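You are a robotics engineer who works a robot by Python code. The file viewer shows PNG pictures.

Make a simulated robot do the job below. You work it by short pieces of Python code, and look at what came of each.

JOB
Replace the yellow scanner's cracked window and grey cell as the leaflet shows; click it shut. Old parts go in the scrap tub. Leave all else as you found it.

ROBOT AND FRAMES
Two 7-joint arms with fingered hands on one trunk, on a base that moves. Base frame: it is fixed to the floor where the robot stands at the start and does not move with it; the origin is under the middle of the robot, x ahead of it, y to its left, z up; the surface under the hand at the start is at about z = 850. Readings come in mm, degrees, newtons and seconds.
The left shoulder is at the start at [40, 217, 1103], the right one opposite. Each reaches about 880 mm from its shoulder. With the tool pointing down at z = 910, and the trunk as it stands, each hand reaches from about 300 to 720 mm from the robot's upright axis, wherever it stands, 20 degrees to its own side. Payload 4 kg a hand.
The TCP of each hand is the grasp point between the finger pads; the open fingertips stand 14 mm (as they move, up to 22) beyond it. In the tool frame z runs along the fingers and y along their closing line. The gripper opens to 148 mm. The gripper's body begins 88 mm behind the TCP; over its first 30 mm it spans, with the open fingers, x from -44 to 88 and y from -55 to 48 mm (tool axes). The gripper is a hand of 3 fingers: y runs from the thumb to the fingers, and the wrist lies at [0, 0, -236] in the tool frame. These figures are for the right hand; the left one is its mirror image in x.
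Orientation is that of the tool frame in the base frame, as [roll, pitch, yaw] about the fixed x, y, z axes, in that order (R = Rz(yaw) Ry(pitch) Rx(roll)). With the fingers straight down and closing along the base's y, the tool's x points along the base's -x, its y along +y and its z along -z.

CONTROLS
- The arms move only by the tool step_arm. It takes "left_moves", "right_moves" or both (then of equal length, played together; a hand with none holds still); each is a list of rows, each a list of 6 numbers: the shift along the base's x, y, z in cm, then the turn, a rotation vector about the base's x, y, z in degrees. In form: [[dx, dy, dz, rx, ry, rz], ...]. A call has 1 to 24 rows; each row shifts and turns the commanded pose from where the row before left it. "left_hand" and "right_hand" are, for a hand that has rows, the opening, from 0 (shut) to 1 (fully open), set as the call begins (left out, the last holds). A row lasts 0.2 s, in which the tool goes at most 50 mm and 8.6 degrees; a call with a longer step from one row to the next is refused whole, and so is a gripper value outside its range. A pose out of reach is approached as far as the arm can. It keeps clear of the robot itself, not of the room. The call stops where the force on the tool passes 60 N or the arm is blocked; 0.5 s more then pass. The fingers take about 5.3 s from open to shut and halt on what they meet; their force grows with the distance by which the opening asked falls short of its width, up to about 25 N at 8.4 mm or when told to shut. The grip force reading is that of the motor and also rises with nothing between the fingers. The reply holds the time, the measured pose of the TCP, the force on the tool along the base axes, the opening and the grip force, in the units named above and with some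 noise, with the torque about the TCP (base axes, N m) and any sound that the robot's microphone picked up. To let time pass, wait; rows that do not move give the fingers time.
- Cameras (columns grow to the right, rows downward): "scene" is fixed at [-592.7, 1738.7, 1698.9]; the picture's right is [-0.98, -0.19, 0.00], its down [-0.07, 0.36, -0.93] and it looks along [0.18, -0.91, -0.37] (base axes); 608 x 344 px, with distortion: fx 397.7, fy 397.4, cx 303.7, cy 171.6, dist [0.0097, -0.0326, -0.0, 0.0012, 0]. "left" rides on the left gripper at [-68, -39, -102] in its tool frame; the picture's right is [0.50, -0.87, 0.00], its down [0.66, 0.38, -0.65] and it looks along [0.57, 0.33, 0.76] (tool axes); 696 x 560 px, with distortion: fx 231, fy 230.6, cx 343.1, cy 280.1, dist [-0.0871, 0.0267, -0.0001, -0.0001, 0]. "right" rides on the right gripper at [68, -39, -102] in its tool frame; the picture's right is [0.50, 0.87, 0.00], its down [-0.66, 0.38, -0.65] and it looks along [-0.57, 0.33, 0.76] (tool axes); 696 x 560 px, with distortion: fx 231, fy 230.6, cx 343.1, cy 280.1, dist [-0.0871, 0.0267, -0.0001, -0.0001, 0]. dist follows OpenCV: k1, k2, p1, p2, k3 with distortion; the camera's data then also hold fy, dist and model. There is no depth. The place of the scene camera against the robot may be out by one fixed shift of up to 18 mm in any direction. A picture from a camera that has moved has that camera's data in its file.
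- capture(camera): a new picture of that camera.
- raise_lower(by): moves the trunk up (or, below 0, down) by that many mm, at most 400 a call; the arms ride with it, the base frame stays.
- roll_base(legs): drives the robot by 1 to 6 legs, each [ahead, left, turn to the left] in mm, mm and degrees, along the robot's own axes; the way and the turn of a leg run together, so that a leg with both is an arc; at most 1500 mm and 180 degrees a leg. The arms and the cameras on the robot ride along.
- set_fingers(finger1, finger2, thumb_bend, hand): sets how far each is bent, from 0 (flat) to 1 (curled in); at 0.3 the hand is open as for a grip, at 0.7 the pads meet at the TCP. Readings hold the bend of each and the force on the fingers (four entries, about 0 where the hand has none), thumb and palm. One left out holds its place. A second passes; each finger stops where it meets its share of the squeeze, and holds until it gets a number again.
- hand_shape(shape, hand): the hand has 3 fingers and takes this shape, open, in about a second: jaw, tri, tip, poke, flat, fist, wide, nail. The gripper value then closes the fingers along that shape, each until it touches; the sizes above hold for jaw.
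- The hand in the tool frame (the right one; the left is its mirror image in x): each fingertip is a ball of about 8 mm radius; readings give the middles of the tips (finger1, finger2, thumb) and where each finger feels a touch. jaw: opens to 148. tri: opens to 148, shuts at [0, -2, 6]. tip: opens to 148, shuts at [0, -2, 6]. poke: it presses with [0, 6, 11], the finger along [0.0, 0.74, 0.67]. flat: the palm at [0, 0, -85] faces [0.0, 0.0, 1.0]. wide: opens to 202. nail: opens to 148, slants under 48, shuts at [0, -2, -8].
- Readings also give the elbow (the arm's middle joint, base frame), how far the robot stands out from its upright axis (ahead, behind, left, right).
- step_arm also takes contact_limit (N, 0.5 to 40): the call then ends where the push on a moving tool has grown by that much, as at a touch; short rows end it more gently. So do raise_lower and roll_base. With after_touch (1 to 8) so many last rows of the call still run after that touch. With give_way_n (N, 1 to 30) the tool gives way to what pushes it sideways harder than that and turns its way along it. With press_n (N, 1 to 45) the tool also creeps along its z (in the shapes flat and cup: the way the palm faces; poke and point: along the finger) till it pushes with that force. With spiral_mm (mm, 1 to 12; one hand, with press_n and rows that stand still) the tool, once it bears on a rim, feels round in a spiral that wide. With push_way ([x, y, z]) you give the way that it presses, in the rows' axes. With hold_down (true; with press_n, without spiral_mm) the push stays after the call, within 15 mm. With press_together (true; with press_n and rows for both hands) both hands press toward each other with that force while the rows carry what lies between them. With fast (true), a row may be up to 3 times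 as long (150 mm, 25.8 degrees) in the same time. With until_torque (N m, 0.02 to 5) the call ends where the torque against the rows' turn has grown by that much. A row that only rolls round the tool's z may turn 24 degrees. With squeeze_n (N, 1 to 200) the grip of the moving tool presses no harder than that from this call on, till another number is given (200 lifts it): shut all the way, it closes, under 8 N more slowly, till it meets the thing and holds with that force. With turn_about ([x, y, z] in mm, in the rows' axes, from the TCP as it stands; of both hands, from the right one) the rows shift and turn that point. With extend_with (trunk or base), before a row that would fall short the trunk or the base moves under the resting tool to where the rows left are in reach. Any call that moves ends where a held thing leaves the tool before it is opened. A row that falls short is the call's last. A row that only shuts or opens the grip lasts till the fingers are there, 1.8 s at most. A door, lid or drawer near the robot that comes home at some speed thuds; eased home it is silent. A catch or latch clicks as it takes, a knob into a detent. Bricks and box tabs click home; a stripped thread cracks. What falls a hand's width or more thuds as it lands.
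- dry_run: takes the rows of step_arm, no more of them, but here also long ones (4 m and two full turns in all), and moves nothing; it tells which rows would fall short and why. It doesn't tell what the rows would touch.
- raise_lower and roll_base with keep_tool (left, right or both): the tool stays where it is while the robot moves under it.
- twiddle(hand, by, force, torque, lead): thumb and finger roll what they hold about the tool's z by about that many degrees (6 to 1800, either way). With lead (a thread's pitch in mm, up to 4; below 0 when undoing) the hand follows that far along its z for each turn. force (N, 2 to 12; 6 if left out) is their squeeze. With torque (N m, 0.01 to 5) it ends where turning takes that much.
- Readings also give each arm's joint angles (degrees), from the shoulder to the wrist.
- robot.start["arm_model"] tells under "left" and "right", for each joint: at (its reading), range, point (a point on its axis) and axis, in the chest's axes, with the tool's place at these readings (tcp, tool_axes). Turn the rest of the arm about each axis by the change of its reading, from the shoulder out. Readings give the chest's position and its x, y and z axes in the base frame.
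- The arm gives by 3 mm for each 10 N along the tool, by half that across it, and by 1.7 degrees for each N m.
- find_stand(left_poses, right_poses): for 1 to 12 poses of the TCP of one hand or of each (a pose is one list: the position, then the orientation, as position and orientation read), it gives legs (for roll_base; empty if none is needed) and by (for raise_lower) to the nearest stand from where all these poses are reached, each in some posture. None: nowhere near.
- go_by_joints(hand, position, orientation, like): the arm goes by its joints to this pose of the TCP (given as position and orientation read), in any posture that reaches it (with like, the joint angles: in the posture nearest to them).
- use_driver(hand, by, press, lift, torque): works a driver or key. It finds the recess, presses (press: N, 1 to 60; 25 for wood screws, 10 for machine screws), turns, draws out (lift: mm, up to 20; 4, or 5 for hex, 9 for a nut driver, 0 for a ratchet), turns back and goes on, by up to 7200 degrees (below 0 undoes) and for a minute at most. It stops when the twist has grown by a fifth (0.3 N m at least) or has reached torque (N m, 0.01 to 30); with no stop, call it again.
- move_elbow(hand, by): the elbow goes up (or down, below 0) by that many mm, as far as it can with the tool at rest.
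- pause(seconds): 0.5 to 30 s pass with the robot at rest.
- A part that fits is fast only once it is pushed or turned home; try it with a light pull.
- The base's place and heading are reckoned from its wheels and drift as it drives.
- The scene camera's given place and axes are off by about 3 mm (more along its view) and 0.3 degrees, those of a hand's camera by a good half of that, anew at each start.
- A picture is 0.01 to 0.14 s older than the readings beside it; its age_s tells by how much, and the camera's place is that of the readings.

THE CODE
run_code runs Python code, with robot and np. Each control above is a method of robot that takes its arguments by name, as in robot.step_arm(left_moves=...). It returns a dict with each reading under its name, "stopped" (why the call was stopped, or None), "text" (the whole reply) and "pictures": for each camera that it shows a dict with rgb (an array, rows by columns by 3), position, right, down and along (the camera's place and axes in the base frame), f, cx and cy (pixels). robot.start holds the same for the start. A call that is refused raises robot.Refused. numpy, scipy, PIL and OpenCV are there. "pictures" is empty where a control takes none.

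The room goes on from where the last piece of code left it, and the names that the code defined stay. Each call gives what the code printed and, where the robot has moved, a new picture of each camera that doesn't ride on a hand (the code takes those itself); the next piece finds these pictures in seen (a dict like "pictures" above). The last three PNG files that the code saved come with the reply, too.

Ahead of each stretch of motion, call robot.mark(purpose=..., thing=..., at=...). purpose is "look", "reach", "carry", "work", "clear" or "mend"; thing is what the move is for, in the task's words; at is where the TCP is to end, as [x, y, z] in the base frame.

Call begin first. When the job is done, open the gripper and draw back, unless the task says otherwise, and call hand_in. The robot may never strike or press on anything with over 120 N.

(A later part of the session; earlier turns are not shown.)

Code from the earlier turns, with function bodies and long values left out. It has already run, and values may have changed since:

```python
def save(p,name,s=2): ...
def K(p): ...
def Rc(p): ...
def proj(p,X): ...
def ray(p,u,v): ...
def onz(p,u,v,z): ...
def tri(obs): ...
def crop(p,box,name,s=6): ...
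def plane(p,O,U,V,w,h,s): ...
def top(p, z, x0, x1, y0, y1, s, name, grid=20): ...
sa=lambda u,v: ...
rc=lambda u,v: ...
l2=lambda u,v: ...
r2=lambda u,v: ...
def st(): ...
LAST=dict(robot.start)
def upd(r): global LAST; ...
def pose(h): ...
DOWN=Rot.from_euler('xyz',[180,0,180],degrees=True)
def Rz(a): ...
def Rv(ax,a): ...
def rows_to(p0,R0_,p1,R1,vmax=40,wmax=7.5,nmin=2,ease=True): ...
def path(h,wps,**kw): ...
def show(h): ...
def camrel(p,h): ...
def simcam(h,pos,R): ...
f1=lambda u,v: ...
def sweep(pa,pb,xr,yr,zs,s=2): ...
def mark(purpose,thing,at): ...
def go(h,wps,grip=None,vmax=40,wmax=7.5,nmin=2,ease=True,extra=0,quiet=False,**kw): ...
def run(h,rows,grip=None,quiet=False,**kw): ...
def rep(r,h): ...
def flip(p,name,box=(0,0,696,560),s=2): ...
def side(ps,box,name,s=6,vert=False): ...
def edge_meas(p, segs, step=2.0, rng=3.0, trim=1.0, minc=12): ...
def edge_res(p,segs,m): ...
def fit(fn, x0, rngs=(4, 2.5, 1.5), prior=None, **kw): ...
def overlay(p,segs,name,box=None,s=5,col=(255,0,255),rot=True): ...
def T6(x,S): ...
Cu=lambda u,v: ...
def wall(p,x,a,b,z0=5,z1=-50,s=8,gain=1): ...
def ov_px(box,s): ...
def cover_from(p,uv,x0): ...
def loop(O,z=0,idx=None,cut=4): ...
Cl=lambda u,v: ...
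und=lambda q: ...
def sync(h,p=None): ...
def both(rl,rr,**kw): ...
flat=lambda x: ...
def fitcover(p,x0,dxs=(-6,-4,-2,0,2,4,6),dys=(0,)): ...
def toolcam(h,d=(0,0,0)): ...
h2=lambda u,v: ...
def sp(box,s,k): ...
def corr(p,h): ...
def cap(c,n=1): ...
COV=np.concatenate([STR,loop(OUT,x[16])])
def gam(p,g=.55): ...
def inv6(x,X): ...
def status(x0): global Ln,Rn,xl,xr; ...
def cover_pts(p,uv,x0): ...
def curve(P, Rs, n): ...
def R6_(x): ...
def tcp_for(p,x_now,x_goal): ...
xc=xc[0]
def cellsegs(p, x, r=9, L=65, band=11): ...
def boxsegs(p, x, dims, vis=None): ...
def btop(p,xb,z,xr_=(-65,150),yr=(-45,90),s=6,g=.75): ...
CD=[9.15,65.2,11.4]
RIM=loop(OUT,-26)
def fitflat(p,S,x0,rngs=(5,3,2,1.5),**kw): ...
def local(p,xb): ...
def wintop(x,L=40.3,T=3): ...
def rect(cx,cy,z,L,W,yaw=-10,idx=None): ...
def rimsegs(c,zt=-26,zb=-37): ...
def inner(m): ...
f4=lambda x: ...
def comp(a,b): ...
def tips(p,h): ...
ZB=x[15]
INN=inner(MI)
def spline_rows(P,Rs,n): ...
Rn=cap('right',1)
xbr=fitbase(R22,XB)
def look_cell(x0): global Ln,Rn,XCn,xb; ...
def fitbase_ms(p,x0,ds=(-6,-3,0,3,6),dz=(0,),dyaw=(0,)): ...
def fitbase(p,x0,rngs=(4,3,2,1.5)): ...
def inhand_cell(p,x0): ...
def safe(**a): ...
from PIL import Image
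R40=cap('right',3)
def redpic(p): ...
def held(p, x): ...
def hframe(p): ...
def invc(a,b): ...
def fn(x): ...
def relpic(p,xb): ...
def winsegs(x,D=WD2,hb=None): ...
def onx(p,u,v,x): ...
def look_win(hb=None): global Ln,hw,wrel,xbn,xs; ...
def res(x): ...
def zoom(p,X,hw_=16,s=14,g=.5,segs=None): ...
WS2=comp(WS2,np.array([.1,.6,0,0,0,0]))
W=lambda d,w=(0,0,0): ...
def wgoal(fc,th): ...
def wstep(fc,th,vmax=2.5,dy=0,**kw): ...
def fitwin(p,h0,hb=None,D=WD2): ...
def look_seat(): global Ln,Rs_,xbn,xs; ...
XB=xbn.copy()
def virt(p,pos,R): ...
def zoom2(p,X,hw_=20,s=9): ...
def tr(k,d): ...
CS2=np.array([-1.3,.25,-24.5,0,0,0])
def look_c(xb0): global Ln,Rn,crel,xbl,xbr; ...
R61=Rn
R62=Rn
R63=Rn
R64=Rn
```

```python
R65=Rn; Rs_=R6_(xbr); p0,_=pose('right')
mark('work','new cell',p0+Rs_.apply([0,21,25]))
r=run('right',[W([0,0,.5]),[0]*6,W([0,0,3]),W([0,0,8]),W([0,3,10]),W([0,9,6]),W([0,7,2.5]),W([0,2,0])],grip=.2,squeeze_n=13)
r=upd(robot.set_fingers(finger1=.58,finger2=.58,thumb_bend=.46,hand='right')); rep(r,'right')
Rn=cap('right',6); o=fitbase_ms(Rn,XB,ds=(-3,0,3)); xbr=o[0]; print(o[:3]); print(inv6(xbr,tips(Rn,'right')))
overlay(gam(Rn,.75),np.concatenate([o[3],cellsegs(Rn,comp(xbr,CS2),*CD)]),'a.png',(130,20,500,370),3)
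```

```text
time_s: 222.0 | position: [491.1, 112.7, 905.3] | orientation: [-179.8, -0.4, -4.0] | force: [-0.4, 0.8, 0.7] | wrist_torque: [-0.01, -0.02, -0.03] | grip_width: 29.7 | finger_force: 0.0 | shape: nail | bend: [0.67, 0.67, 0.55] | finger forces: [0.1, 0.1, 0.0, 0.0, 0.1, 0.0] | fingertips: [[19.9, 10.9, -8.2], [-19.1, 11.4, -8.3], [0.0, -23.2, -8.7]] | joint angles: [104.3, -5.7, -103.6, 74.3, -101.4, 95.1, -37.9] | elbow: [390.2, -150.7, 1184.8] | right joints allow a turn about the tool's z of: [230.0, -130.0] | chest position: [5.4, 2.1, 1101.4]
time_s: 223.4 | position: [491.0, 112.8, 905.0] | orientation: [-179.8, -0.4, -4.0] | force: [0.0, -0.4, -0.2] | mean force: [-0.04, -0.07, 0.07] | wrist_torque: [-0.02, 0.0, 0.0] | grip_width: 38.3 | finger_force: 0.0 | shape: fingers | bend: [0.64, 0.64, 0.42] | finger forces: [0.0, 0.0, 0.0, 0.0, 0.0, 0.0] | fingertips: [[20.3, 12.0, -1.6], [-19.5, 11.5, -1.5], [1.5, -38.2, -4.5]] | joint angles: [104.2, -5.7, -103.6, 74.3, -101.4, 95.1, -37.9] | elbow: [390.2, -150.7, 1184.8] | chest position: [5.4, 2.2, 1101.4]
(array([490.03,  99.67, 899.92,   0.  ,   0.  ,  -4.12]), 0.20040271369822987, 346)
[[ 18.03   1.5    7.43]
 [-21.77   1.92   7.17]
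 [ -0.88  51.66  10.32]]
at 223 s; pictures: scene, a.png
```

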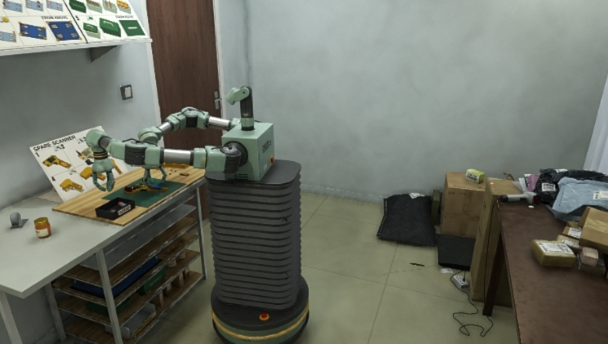

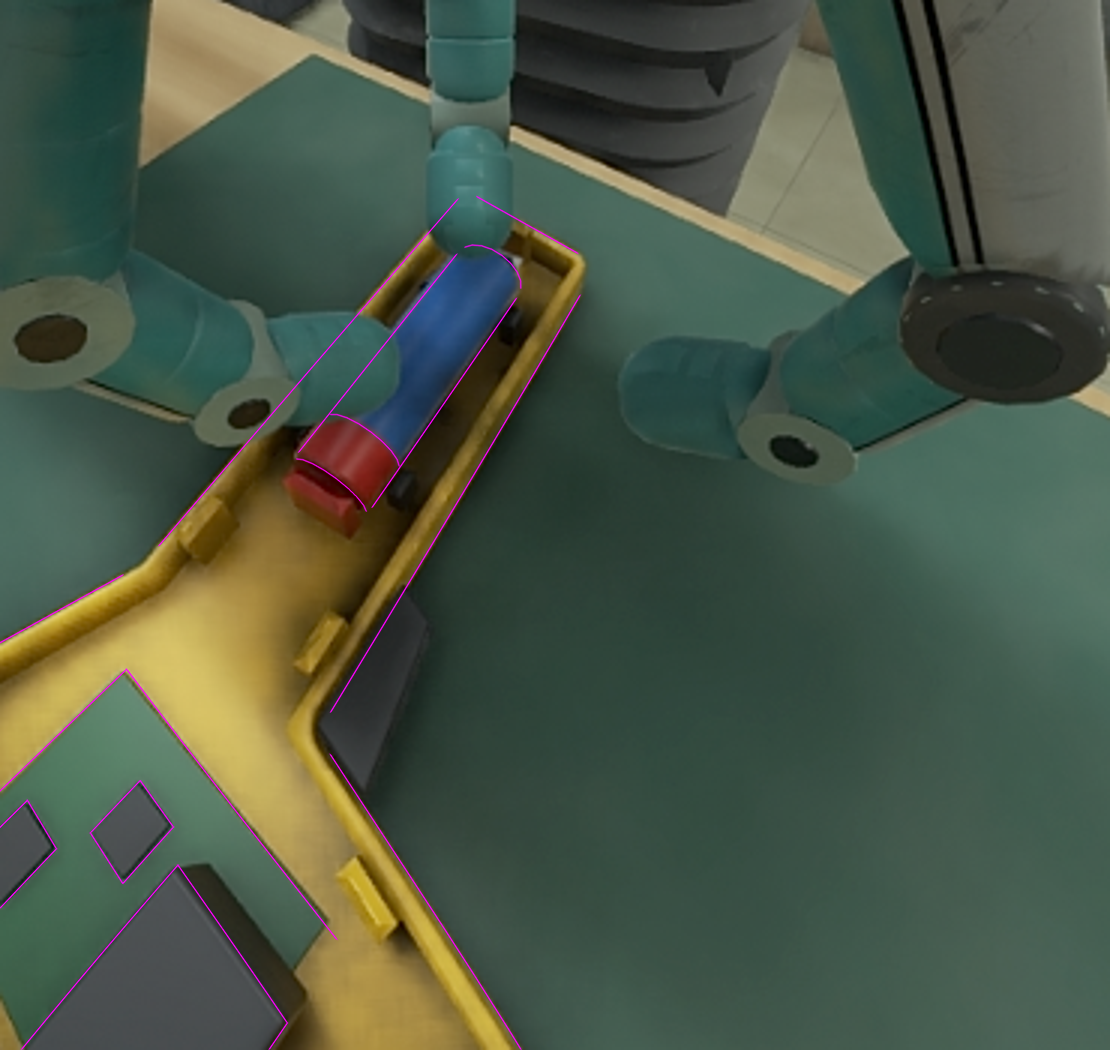

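```python
r=upd(robot.pause(seconds=1.5)); t=inv6(xbr,tips(Rn,'right')); print(t, LAST['right_bend'])
assert abs(t[:2,1].mean()+2)<2.5 and LAST['right_fingertips'][0][2]>4.5
gap=t[:2,2].min()-9.5+15.5; print(gap)
r=run('right',[W([0,(-1.2-t[:2,1].mean())/2,-(gap-1)/2])]*2+[W([0,0,-1])]*8,contact_limit=12)
Rn=cap('right',6); o=fitbase_ms(Rn,XB,ds=(-3,0,3)); xbr=o[0]; print(o[:3]); print(inv6(xbr,tips(Rn,'right')))
overlay(gam(Rn,.75),np.concatenate([o[3],cellsegs(Rn,comp(xbr,CS2),*CD)]),'a.png',(130,20,500,370),3)
```

```text
[[ 25.17  -2.58  -0.15]
 [-30.43  -2.39  -0.07]
 [ -2.86  64.77  -0.87]] [0.57, 0.57, 0.46]
5.846684898862804
time_s: 227.5 | position: [491.3, 113.1, 900.5] | orientation: [-180.0, -0.2, -3.9] | force: [-1.1, -0.6, 2.5] | wrist_torque: [-0.03, 0.07, 0.04] | grip_width: 59.7 | finger_force: 1.1 | shape: fingers | bend: [0.57, 0.57, 0.46] | finger forces: [0.1, 2.8, 0.0, 0.0, 0.0, 0.0] | fingertips: [[27.7, 16.3, 6.6], [-28.0, 15.1, 5.5], [-0.5, -51.3, 6.7]] | touch: [-, [-26.9, 15.8, 16.1], -] | joint angles: [103.8, -6.2, -103.9, 73.4, -101.3, 95.1, -38.4] | elbow: [390.5, -146.7, 1181.4] | right joints allow a turn about the tool's z of: [230.0, -130.0] | chest position: [5.2, 2.1, 1101.4] | stopped in row 10 (right hand): the force on the tool changed by as much as was asked; the commanded pose now lies on the row's line, as far along as the tool got
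(array([492.34,  99.26, 899.49,   0.  ,   0.  ,  -4.2 ]), 0.21354239324507707, 342)
[[ 26.07  -1.24  -5.51]
 [-29.64  -0.25  -4.57]
 [ -2.4   66.25  -5.68]]
at 227 s; pictures: scene, a.png
```

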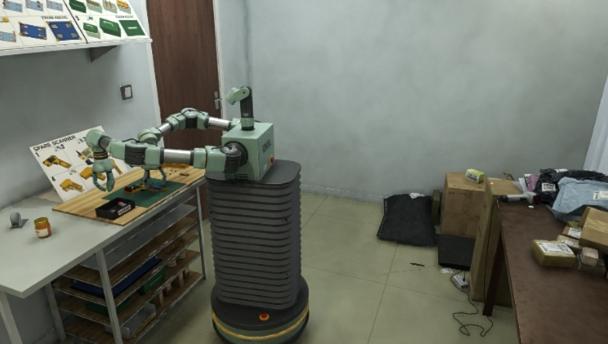

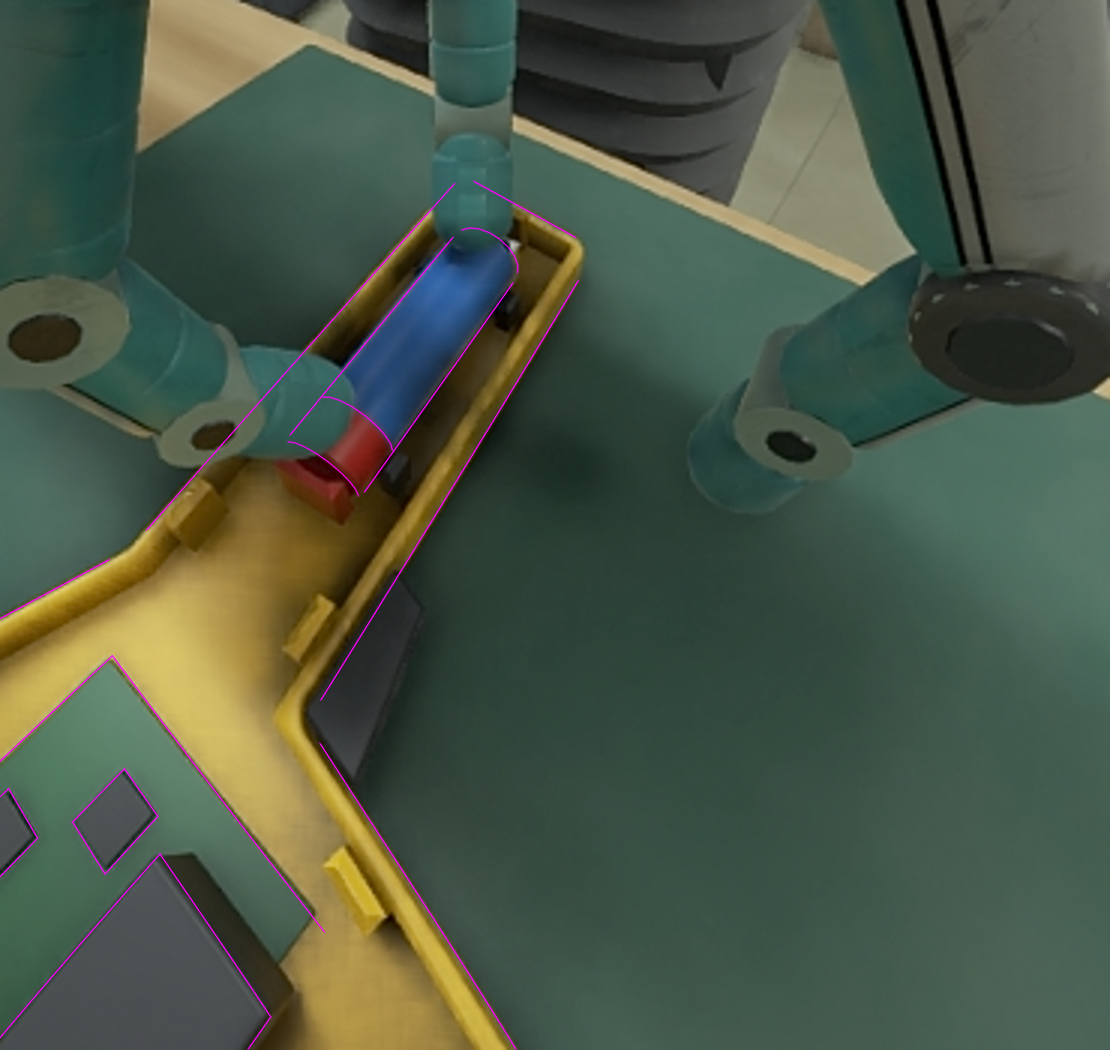

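```python
R66=Rn; XB=np.array([491.2,99.2,900.2,0,0,-4.15])
sync('right',R66); pr,Rr=pose('right'); RCv=Rz(180+xc[5])*DOWN
mark('reach','scanner cover',T6(flat(xc),np.array([22,-11.3,-7])))
pg=T6(flat(xc),np.array([22,-17,24.]))
rr=spline_rows([pr,pr+[0,-6,24],pr*.7+pg*.3+[0,0,42],pg+[-4,35,22],pg],[Rr,RCv],13)
r=safe(right_moves=rr); rep(r,'right')
R67=cap('right',6); o=fitcover(R67,xc,dxs=(-3,0,3),dys=(-3,0,3)); print(o); xc67=o[0]; print(inv6(xc67,tips(R67,'right')),inv6(xc67,R67['tcp']))
overlay(gam(R67,.75),T6(xc67,COV),'a.png',(100,20,600,400),3)
L67=cap('left',10); ob=fitbase_ms(L67,XB,ds=(-3,0,3)); print(ob[:3]); xbl67=ob[0]
overlay(gam(L67,.7),np.concatenate([ob[3],cellsegs(L67,comp(xbl67,CS2),*CD),wintop(comp(xbl67,WS2))]),'b.png',None,5)
```

```text
time_s: 231.3 | position: [560.8, -251.4, 909.2] | orientation: [-179.8, -0.4, -4.1] | force: [1.3, -0.5, 0.5] | wrist_torque: [0.01, -0.03, 0.0] | grip_width: 59.0 | finger_force: 0.1 | shape: fingers | bend: [0.57, 0.57, 0.46] | finger forces: [0.1, 0.0, 0.0, 0.0, 0.1, 0.0] | fingertips: [[28.6, 16.9, 5.9], [-27.9, 14.4, 6.9], [-0.5, -51.3, 6.7]] | joint angles: [109.3, 37.7, -114.3, 85.5, -102.3, 94.2, -71.3] | elbow: [336.7, -418.9, 1194.6] | right joints allow a turn about the tool's z of: [250.0, -100.0] | chest position: [5.2, 0.4, 1102.3]
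(array([ 542.95, -232.84,  884.34,   -0.04,    0.26,   -4.26]), 0.19788843569559778, 567)
[[ 48.66 -34.01  18.59]
 [ -7.84 -31.76  17.01]
 [ 19.27  34.06  17.83]] [ 19.92 -17.27  24.27]
(array([492.48, 100.14, 901.98,   0.  ,   0.  ,  -3.74]), 0.25261630817705055, 407)
at 231 s; pictures: scene, a.png, b.png
```

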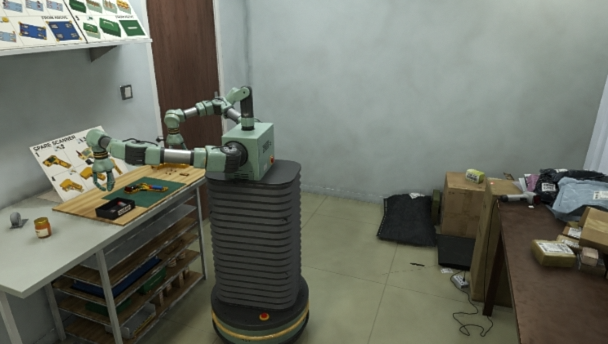

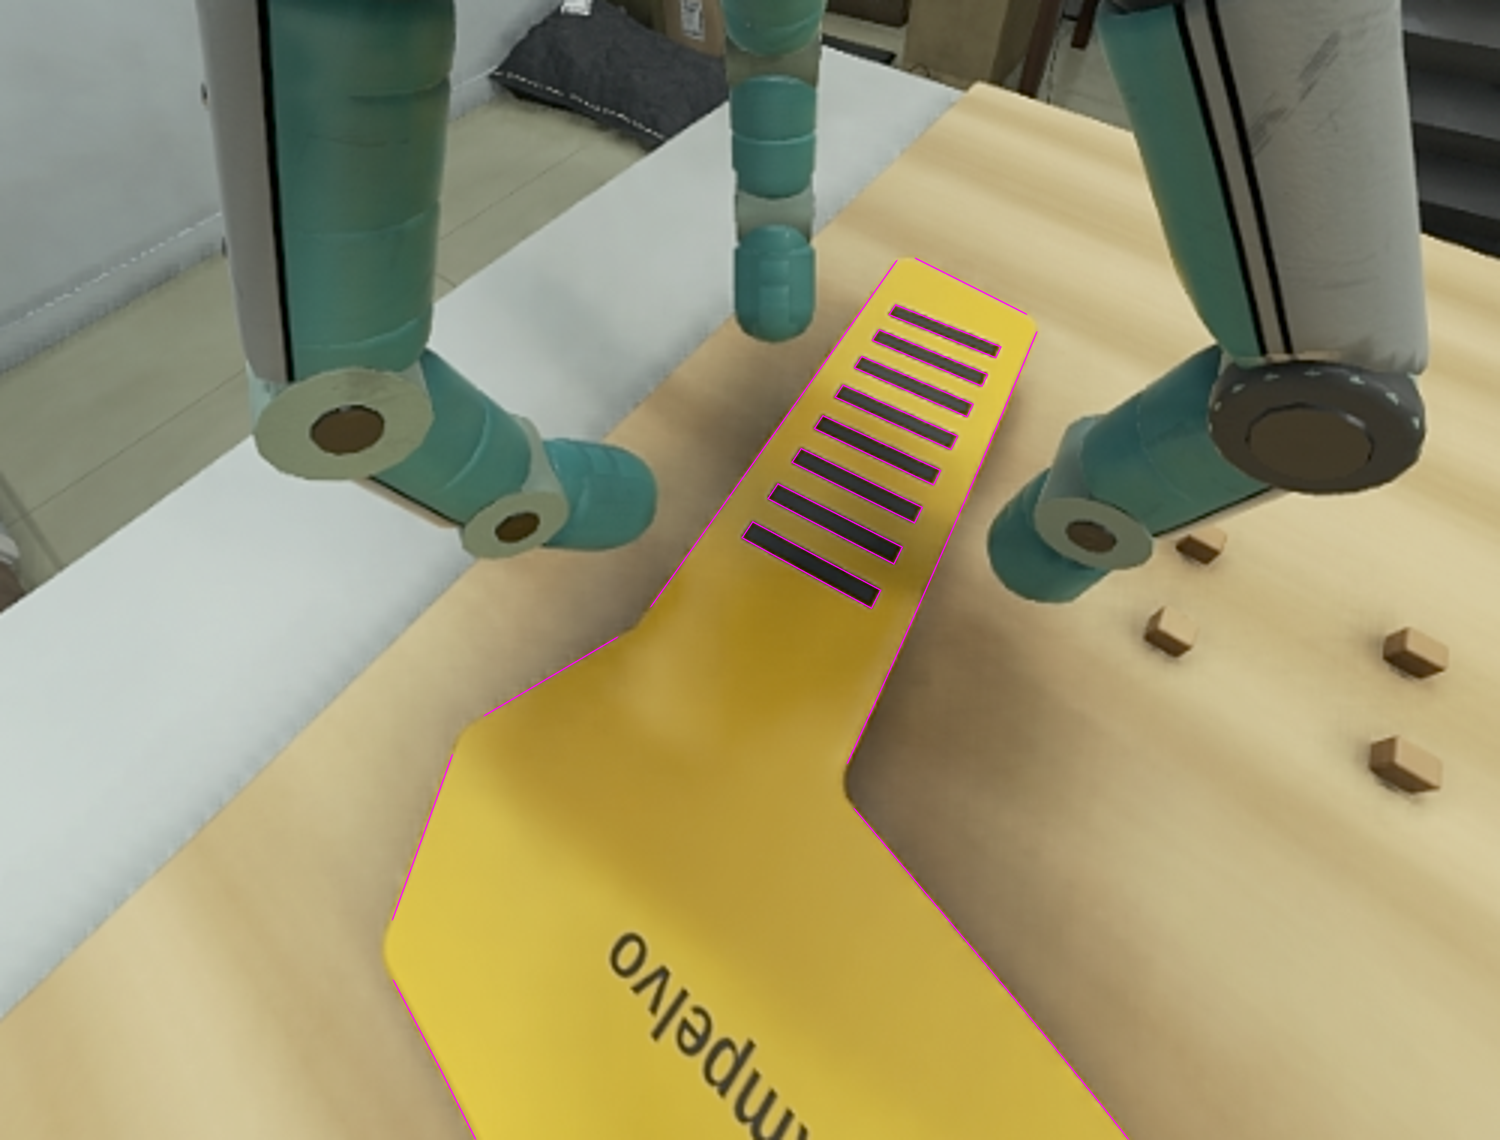

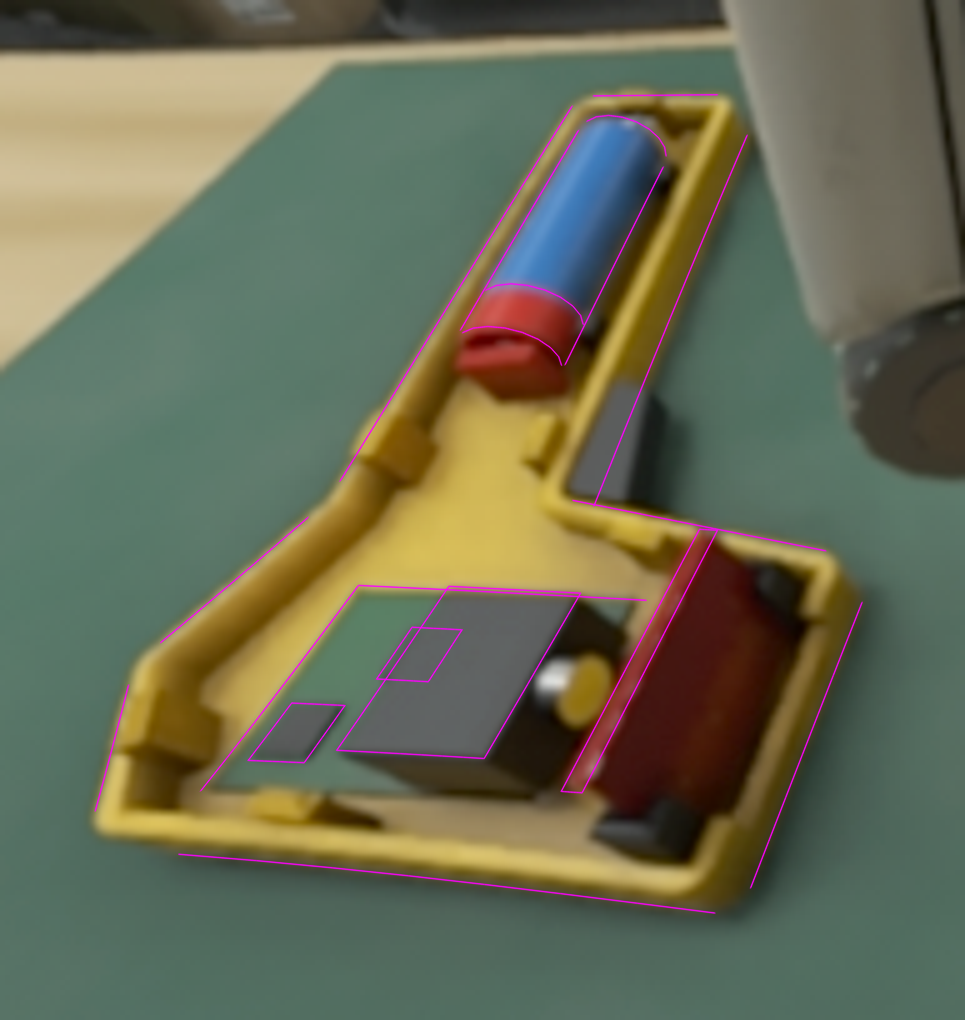

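```python
Rs_=R6_(flat(xc67))
r=run('right',[W([1,0,-5]),W([1.5,0,-9]),W([.5,.5,-8]),W([0,1.5,-4.5]),W([0,2,-1.5]),W([0,1.3,0])])
r=upd(robot.set_fingers(thumb_bend=.605,hand='right')); rep(r,'right')
R68=cap('right',6); o=fitcover(R68,xc67,dxs=(-3,0,3),dys=(-3,0,3)); print(o); xc68=o[0]; print(inv6(xc68,tips(R68,'right')),inv6(xc68,R68['tcp']))
overlay(gam(R68,.75),T6(xc68,COV),'a.png',(100,20,600,400),2)
```

```text
time_s: 232.7 | position: [565.0, -246.5, 881.3] | orientation: [-179.8, -0.4, -4.1] | force: [-0.2, -0.6, 0.6] | wrist_torque: [0.01, -0.01, -0.02] | grip_width: 59.0 | finger_force: 0.1 | shape: fingers | bend: [0.57, 0.57, 0.46] | finger forces: [0.1, 0.2, 0.0, 0.0, 0.0, 0.0] | fingertips: [[28.6, 16.9, 5.9], [-27.9, 14.4, 6.9], [-0.5, -51.3, 6.7]] | joint angles: [105.8, 36.9, -114.1, 84.9, -103.2, 91.2, -69.3] | elbow: [342.0, -415.8, 1176.3] | right joints allow a turn about the tool's z of: [270.0, -100.0] | chest position: [5.2, 0.4, 1102.3]
time_s: 234.1 | position: [566.0, -245.2, 882.2] | orientation: [-179.8, -0.4, -4.1] | force: [-0.3, 1.1, 1.7] | mean force: [0.19, 0.56, 0.97] | wrist_torque: [0.06, 0.05, -0.05] | grip_width: 46.4 | finger_force: 7.6 | shape: fingers | bend: [0.56, 0.56, 0.56] | finger forces: [5.0, 2.1, 0.0, 0.1, 8.0, 0.0] | fingertips: [[28.0, 18.0, 6.6], [-27.9, 17.6, 8.2], [0.0, -36.8, 8.1]] | touch: [[28.5, 11.7, 6.2], [-28.2, 11.1, 8.2], [-0.2, -31.3, 8.2]] | joint angles: [105.9, 36.9, -114.1, 84.8, -103.1, 91.3, -69.3] | elbow: [342.0, -415.8, 1176.3] | chest position: [5.0, 0.8, 1102.3]
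(array([ 541.65, -233.1 ,  885.5 ,    0.19,    0.26,   -4.67]), 0.20279089791758934, 558)
[[ 51.96 -27.39 -10.08]
 [ -3.93 -27.59 -12.23]
 [ 23.39  27.11 -11.76]] [23.7  -9.71 -3.73]
at 234 s; pictures: scene, a.png
```

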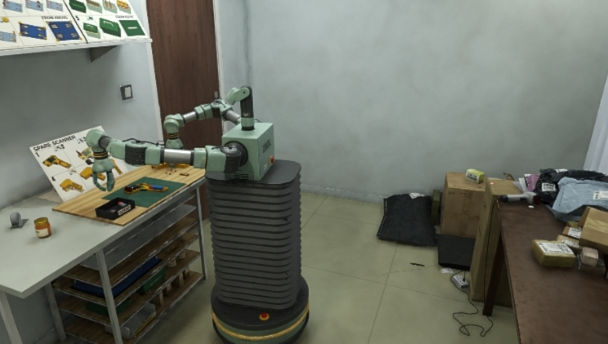

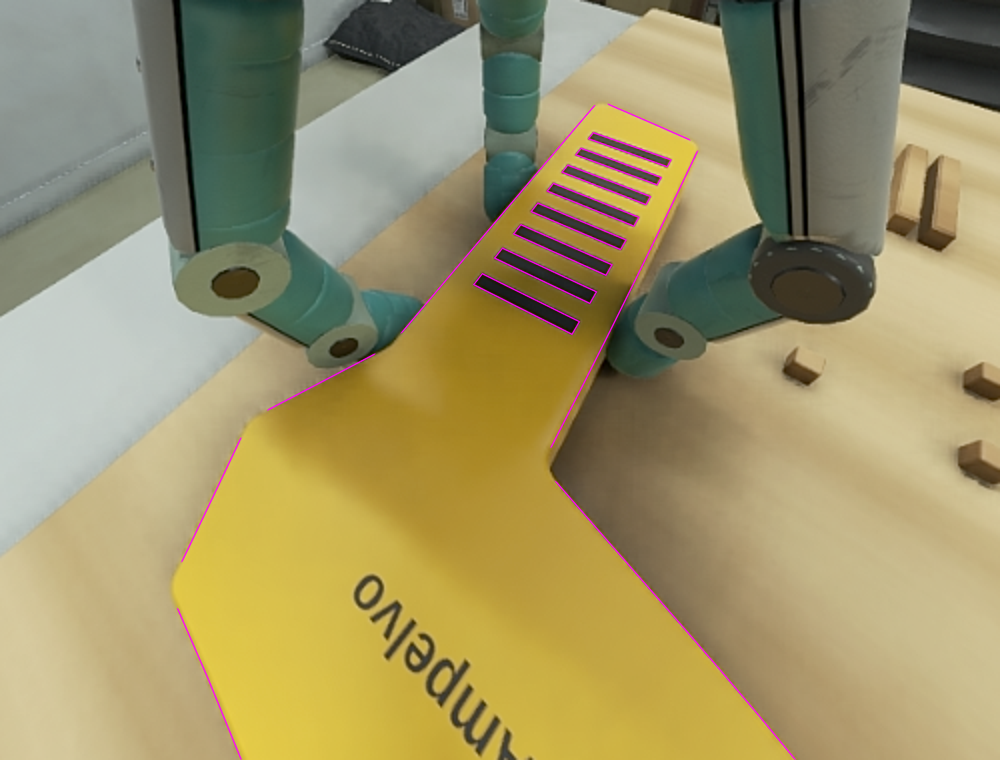

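```python
mark('carry','scanner cover',T6(XB,np.array([23.7,-9.7,-3.7])))
r=run('right',[[0,0,d,0,0,0] for d in(.3,.8,1.2,1.2,.7)])
hc=invc(hframe(R68),xc68)
R69=cap('right',6); o=fitcover(R69,held(R69,hc),dxs=(-2,0,2),dys=(-2,0,2)); print(o); hc=invc(hframe(R69),o[0]); print(inv6(o[0],tips(R69,'right')))
overlay(gam(R69,.75),T6(o[0],COV),'a.png',(100,20,600,400),2)
```

```text
time_s: 235.6 | position: [564.5, -246.5, 922.2] | orientation: [-179.7, -0.2, -4.2] | force: [0.3, -0.4, -0.7] | wrist_torque: [0.03, 0.02, -0.03] | grip_width: 46.0 | finger_force: 7.3 | shape: fingers | bend: [0.56, 0.56, 0.56] | finger forces: [4.7, 2.8, 0.0, 0.0, 7.6, 0.1] | fingertips: [[29.4, 16.5, 6.4], [-27.0, 17.6, 7.9], [0.0, -36.8, 8.1]] | touch: [[28.6, 11.0, 5.9], [-27.7, 12.2, 8.2], [0.3, -31.8, 8.2]] | joint angles: [110.3, 36.6, -114.1, 83.8, -101.6, 95.9, -72.6] | elbow: [335.2, -413.6, 1198.9] | right joints allow a turn about the tool's z of: [250.0, -100.0] | chest position: [5.2, 0.4, 1102.3]
(array([ 541.31, -235.28,  926.9 ,   -0.59,   -0.44,   -2.92]), 0.2136227424302033, 552)
[[ 51.94 -27.01 -10.42]
 [ -4.47 -26.89 -11.64]
 [ 23.68  26.92 -11.19]]
at 236 s; pictures: scene, a.png
```

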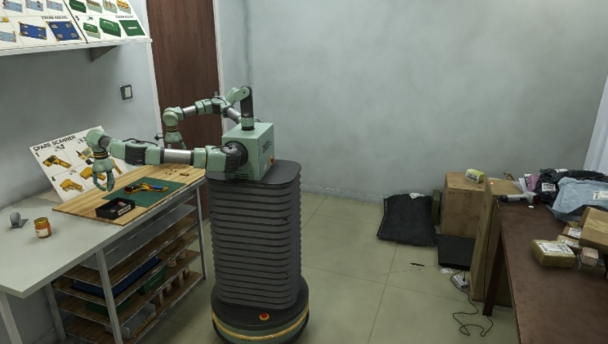

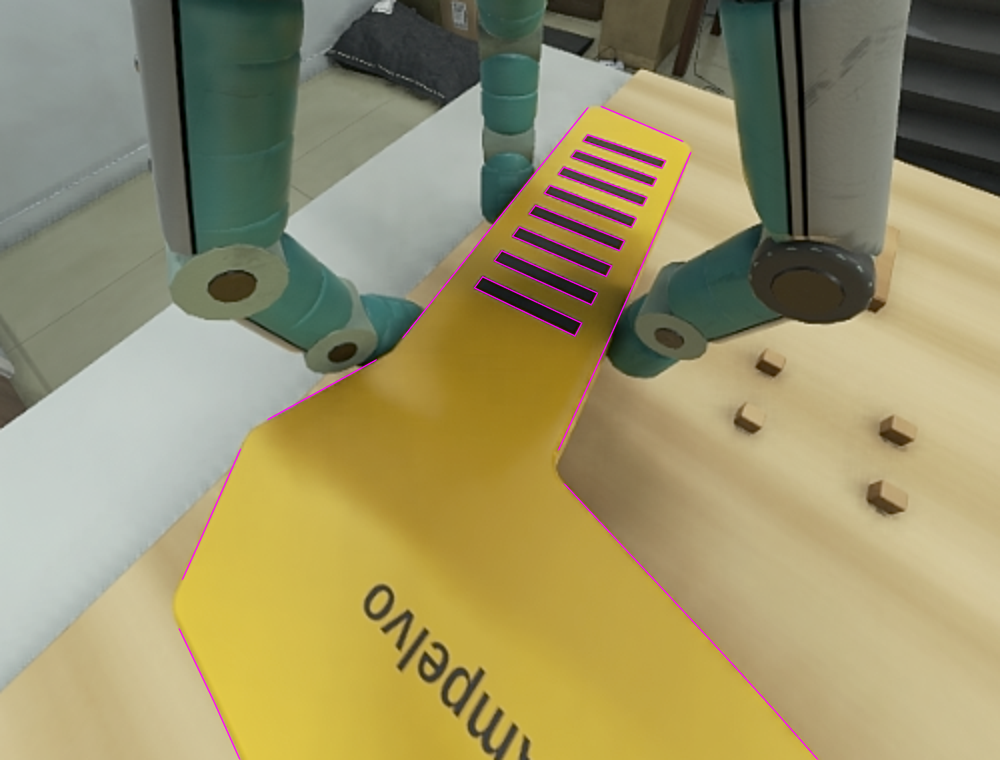

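```python
sync('right',R69); pr,Rr=pose('right')
pg,Rg=tcp_for(R69,held(R69,hc),comp(XB,np.array([0,0,29,0,0,0.])))
rr=spline_rows([pr,pr*.8+pg*.2+[0,0,11],pr*.25+pg*.75+[0,0,14],pg],[Rr,Rg],13)
r=safe(right_moves=rr); rep(r,'right')
R70=cap('right',6); L70=cap('left',10)
o=fitcover(R70,held(R70,hc),dxs=(-2,0,2),dys=(0,)); print(o); hc=invc(hframe(R70),o[0]); print('R: cover in shell',invc(XB,o[0]))
ol=fitcover(L70,comp(xbl67,invc(XB,o[0])),dxs=(-3,0,3),dys=(-3,0,3)); print(ol)
overlay(gam(R70,.75),np.concatenate([T6(o[0],COV),T6(XB,RIM)]),'a.png',(0,0,696,460),2)
overlay(gam(L70,.7),np.concatenate([T6(ol[0],COV),T6(xbl67,RIM)]),'b.png',(470,100,696,400),4)
print(L70['tcp'],L67['tcp'],L70['R'].as_euler('xyz',degrees=True),L67['R'].as_euler('xyz',degrees=True))
```

```text
time_s: 238.7 | position: [515.0, 89.8, 924.9] | orientation: [-178.9, -0.2, -5.1] | force: [0.2, 1.2, -0.1] | wrist_torque: [-0.01, 0.03, 0.02] | grip_width: 46.0 | finger_force: 8.3 | shape: fingers | bend: [0.56, 0.56, 0.56] | finger forces: [4.6, 2.9, 0.1, 0.0, 7.6, 0.1] | fingertips: [[29.4, 16.5, 6.4], [-27.0, 17.6, 7.9], [0.0, -36.8, 8.1]] | touch: [[29.1, 11.3, 6.2], [-27.4, 11.5, 8.0], [-0.7, -32.0, 7.4]] | joint angles: [105.9, -3.1, -104.0, 71.7, -99.4, 96.2, -42.7] | elbow: [386.1, -168.0, 1194.8] | right joints allow a turn about the tool's z of: [220.0, -120.0] | chest position: [5.3, 1.2, 1102.5]
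(array([490.59, 103.09, 926.62,   0.26,  -0.36,  -3.95]), 0.20362549848249012, 530)
R: cover in shell [-0.89  3.84 26.42  0.26 -0.36  0.2 ]
(array([490.77, 100.37, 929.24,   0.09,  -0.64,  -3.71]), 0.18777156946196039, 444)
[621.05 283.54 945.63] [621.09 283.56 945.35] [-179.84    0.22 -162.02] [-180.      0.29 -162.03]
at 239 s; pictures: scene, a.png, b.png
```

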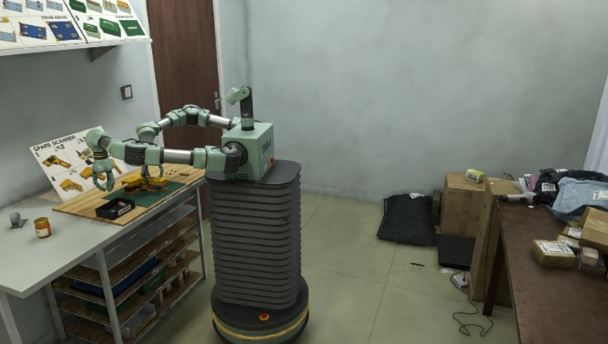

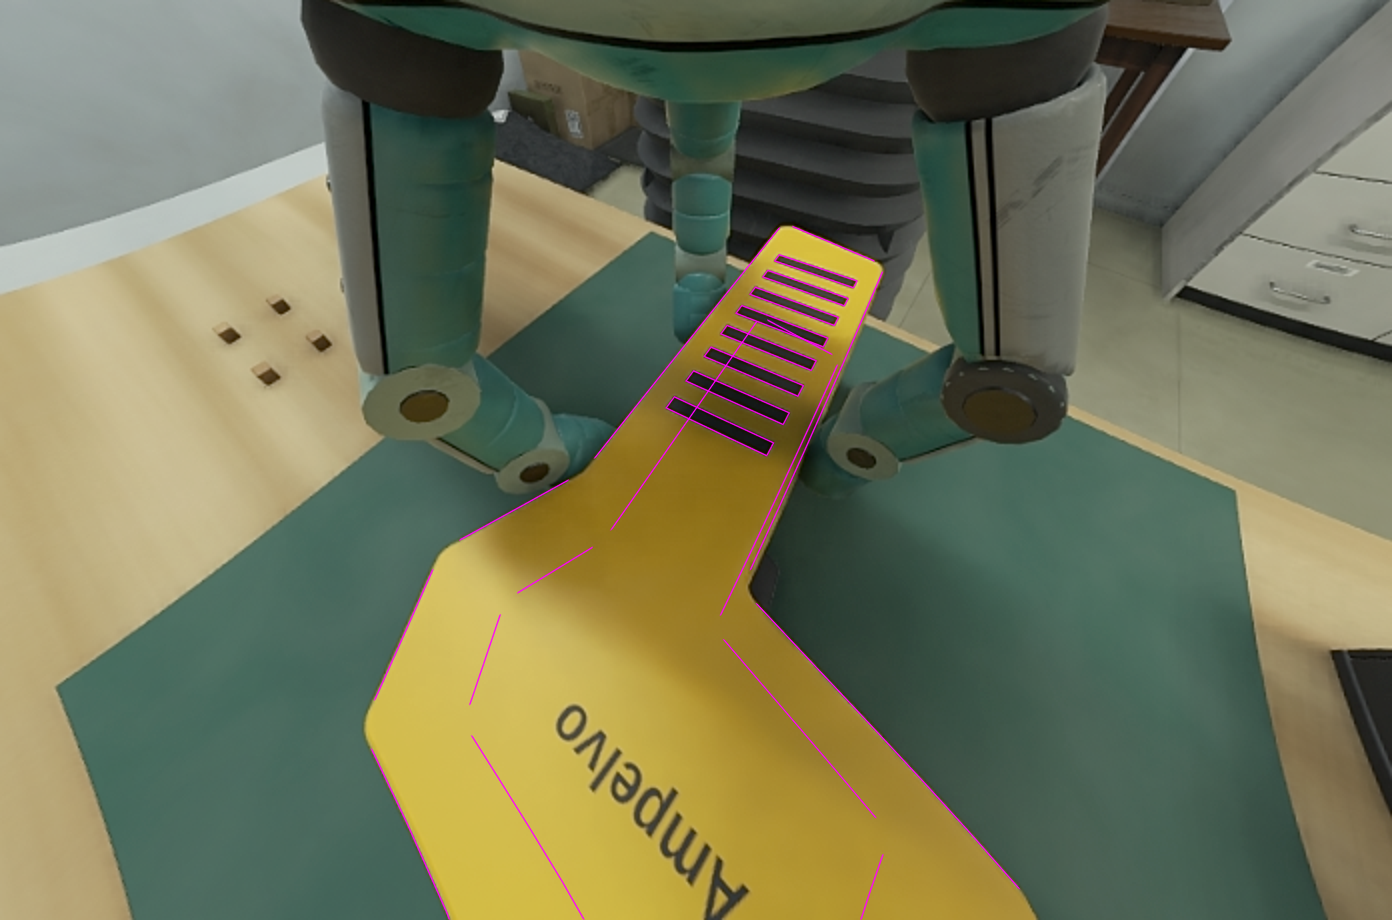

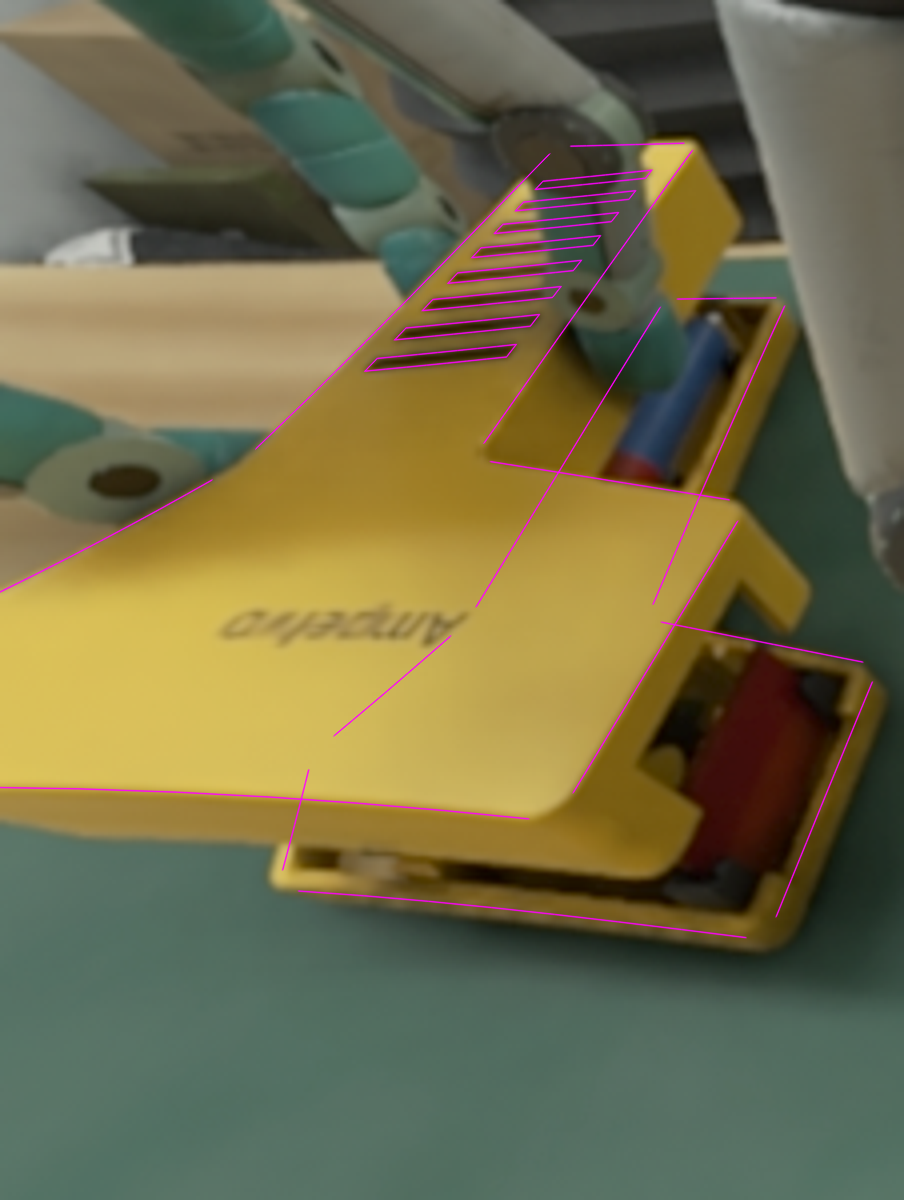

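```python
f=ov_px((0,0,696,460),2); zm=-37.5
q70=relpic(R70,XB); q40=relpic(R40,XB)
C=np.array([onz(q70,*f(652,232),zm),onz(q70,*f(57,688),zm),onz(q40,197/2,507/2,zm),onz(q70,*f(1236,491),zm)])[:,:2]; print(C)
def matsegs(C):
    C=np.c_[np.reshape(C,(4,2)),np.full(4,zm)]; S=[]
    for i in range(4):
        a,b=C[i],C[(i+1)%4]; t=np.linspace(0,1,7); S+=[(a+(b-a)*t[k],a+(b-a)*t[k+1]) for k in range(6)]
    return np.array(S)
def green(p):
    q=dict(p); a=p['rgb'].astype(float); q['rgb']=np.clip(np.dstack([a[...,0]]*3),0,255).astype(np.uint8); return q
PS=[R61,R63,R66,L67]; X0=[XB,XB,XB,xbl67]
SS=[np.concatenate([INN,rimsegs(inv6(XB,p['position']),-26,ZB)]) for p in PS]
X0=[fitbase_ms(p,x,ds=(-2,0,2))[0] for p,x in zip(PS,X0)]
def fn(x):
    M=matsegs(x[:8]); return [(p,T6(x[8+6*i:14+6*i],np.concatenate([SS[i],M]))) for i,p in enumerate(PS)]
pri=lambda x:np.repeat(np.concatenate([x[11+6*i:13+6*i] for i in range(len(PS))])*.5,10)
o=fit(fn,np.r_[C.ravel(),np.concatenate(X0)],rngs=(5,3,2,1.5),step=2.5,trim=.5,minc=6,prior=pri)
MC=o[0][:8].reshape(4,2); print(MC,np.linalg.norm(MC-np.roll(MC,1,0),axis=1)); print(o[0][8:].reshape(-1,6),o[1:])
MS=matsegs(MC)
def shell_from_mat(p,x0):
    return fit(lambda x:[(p,T6(x,MS))],x0,rngs=(5,3,2,1.5),step=2.5,trim=.5,minc=8,prior=lambda x:np.repeat(x[3:5]*.5,10))
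for p in(R66,R70):
    om=shell_from_mat(p,XB); print(om)
print('R: cover in shell',invc(om[0],held(R70,hc)))
oml=shell_from_mat(L70,o[0][-6:]); print(oml,shell_from_mat(L67,o[0][-6:])); print('L: cover in shell',invc(oml[0],ol[0]))
overlay(gam(R70,.75),T6(om[0],MS),'a.png',(0,0,696,460),2); overlay(gam(L70,.75),T6(oml[0],np.concatenate([MS,RIM])),'b.png',(0,0,696,460),2)
```

```text
[[-102.48 -111.16]
 [ 171.46 -136.97]
 [ 201.23  154.41]
 [ -75.32  182.37]]
[[-103.74 -115.27]
 [ 173.5  -141.05]
 [ 201.1   156.33]
 [ -76.41  182.1 ]] [298.62 278.44 298.66 278.7 ]
[[491.42  98.94 899.77   0.06   0.13  -4.23]
 [491.25  98.56 899.93   0.07   0.02  -4.22]
 [492.35  99.21 899.48   0.1    0.    -4.23]
 [491.92 100.37 900.96  -0.01  -0.24  -4.08]] (0.11889629234264651, 1654)
(array([492.34,  99.39, 899.48,   0.05,  -0.01,  -4.2 ]), 0.09903993760534856, 229)
(array([490.54, 100.44, 898.7 ,  -0.02,   0.15,  -4.21]), 0.10177233111025091, 257)
R: cover in shell [-0.22  2.64 27.92  0.28 -0.5   0.26]
(array([492.  ,  99.26, 901.61,  -0.09,  -0.06,  -4.09]), 0.10095068631670615, 265) (array([492.02, 100.31, 900.77,  -0.04,  -0.12,  -4.08]), 0.09745821777038534, 337)
L: cover in shell [-1.28  0.98 27.63  0.18 -0.58  0.38]
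at 239 s; pictures: a.png, b.png
```

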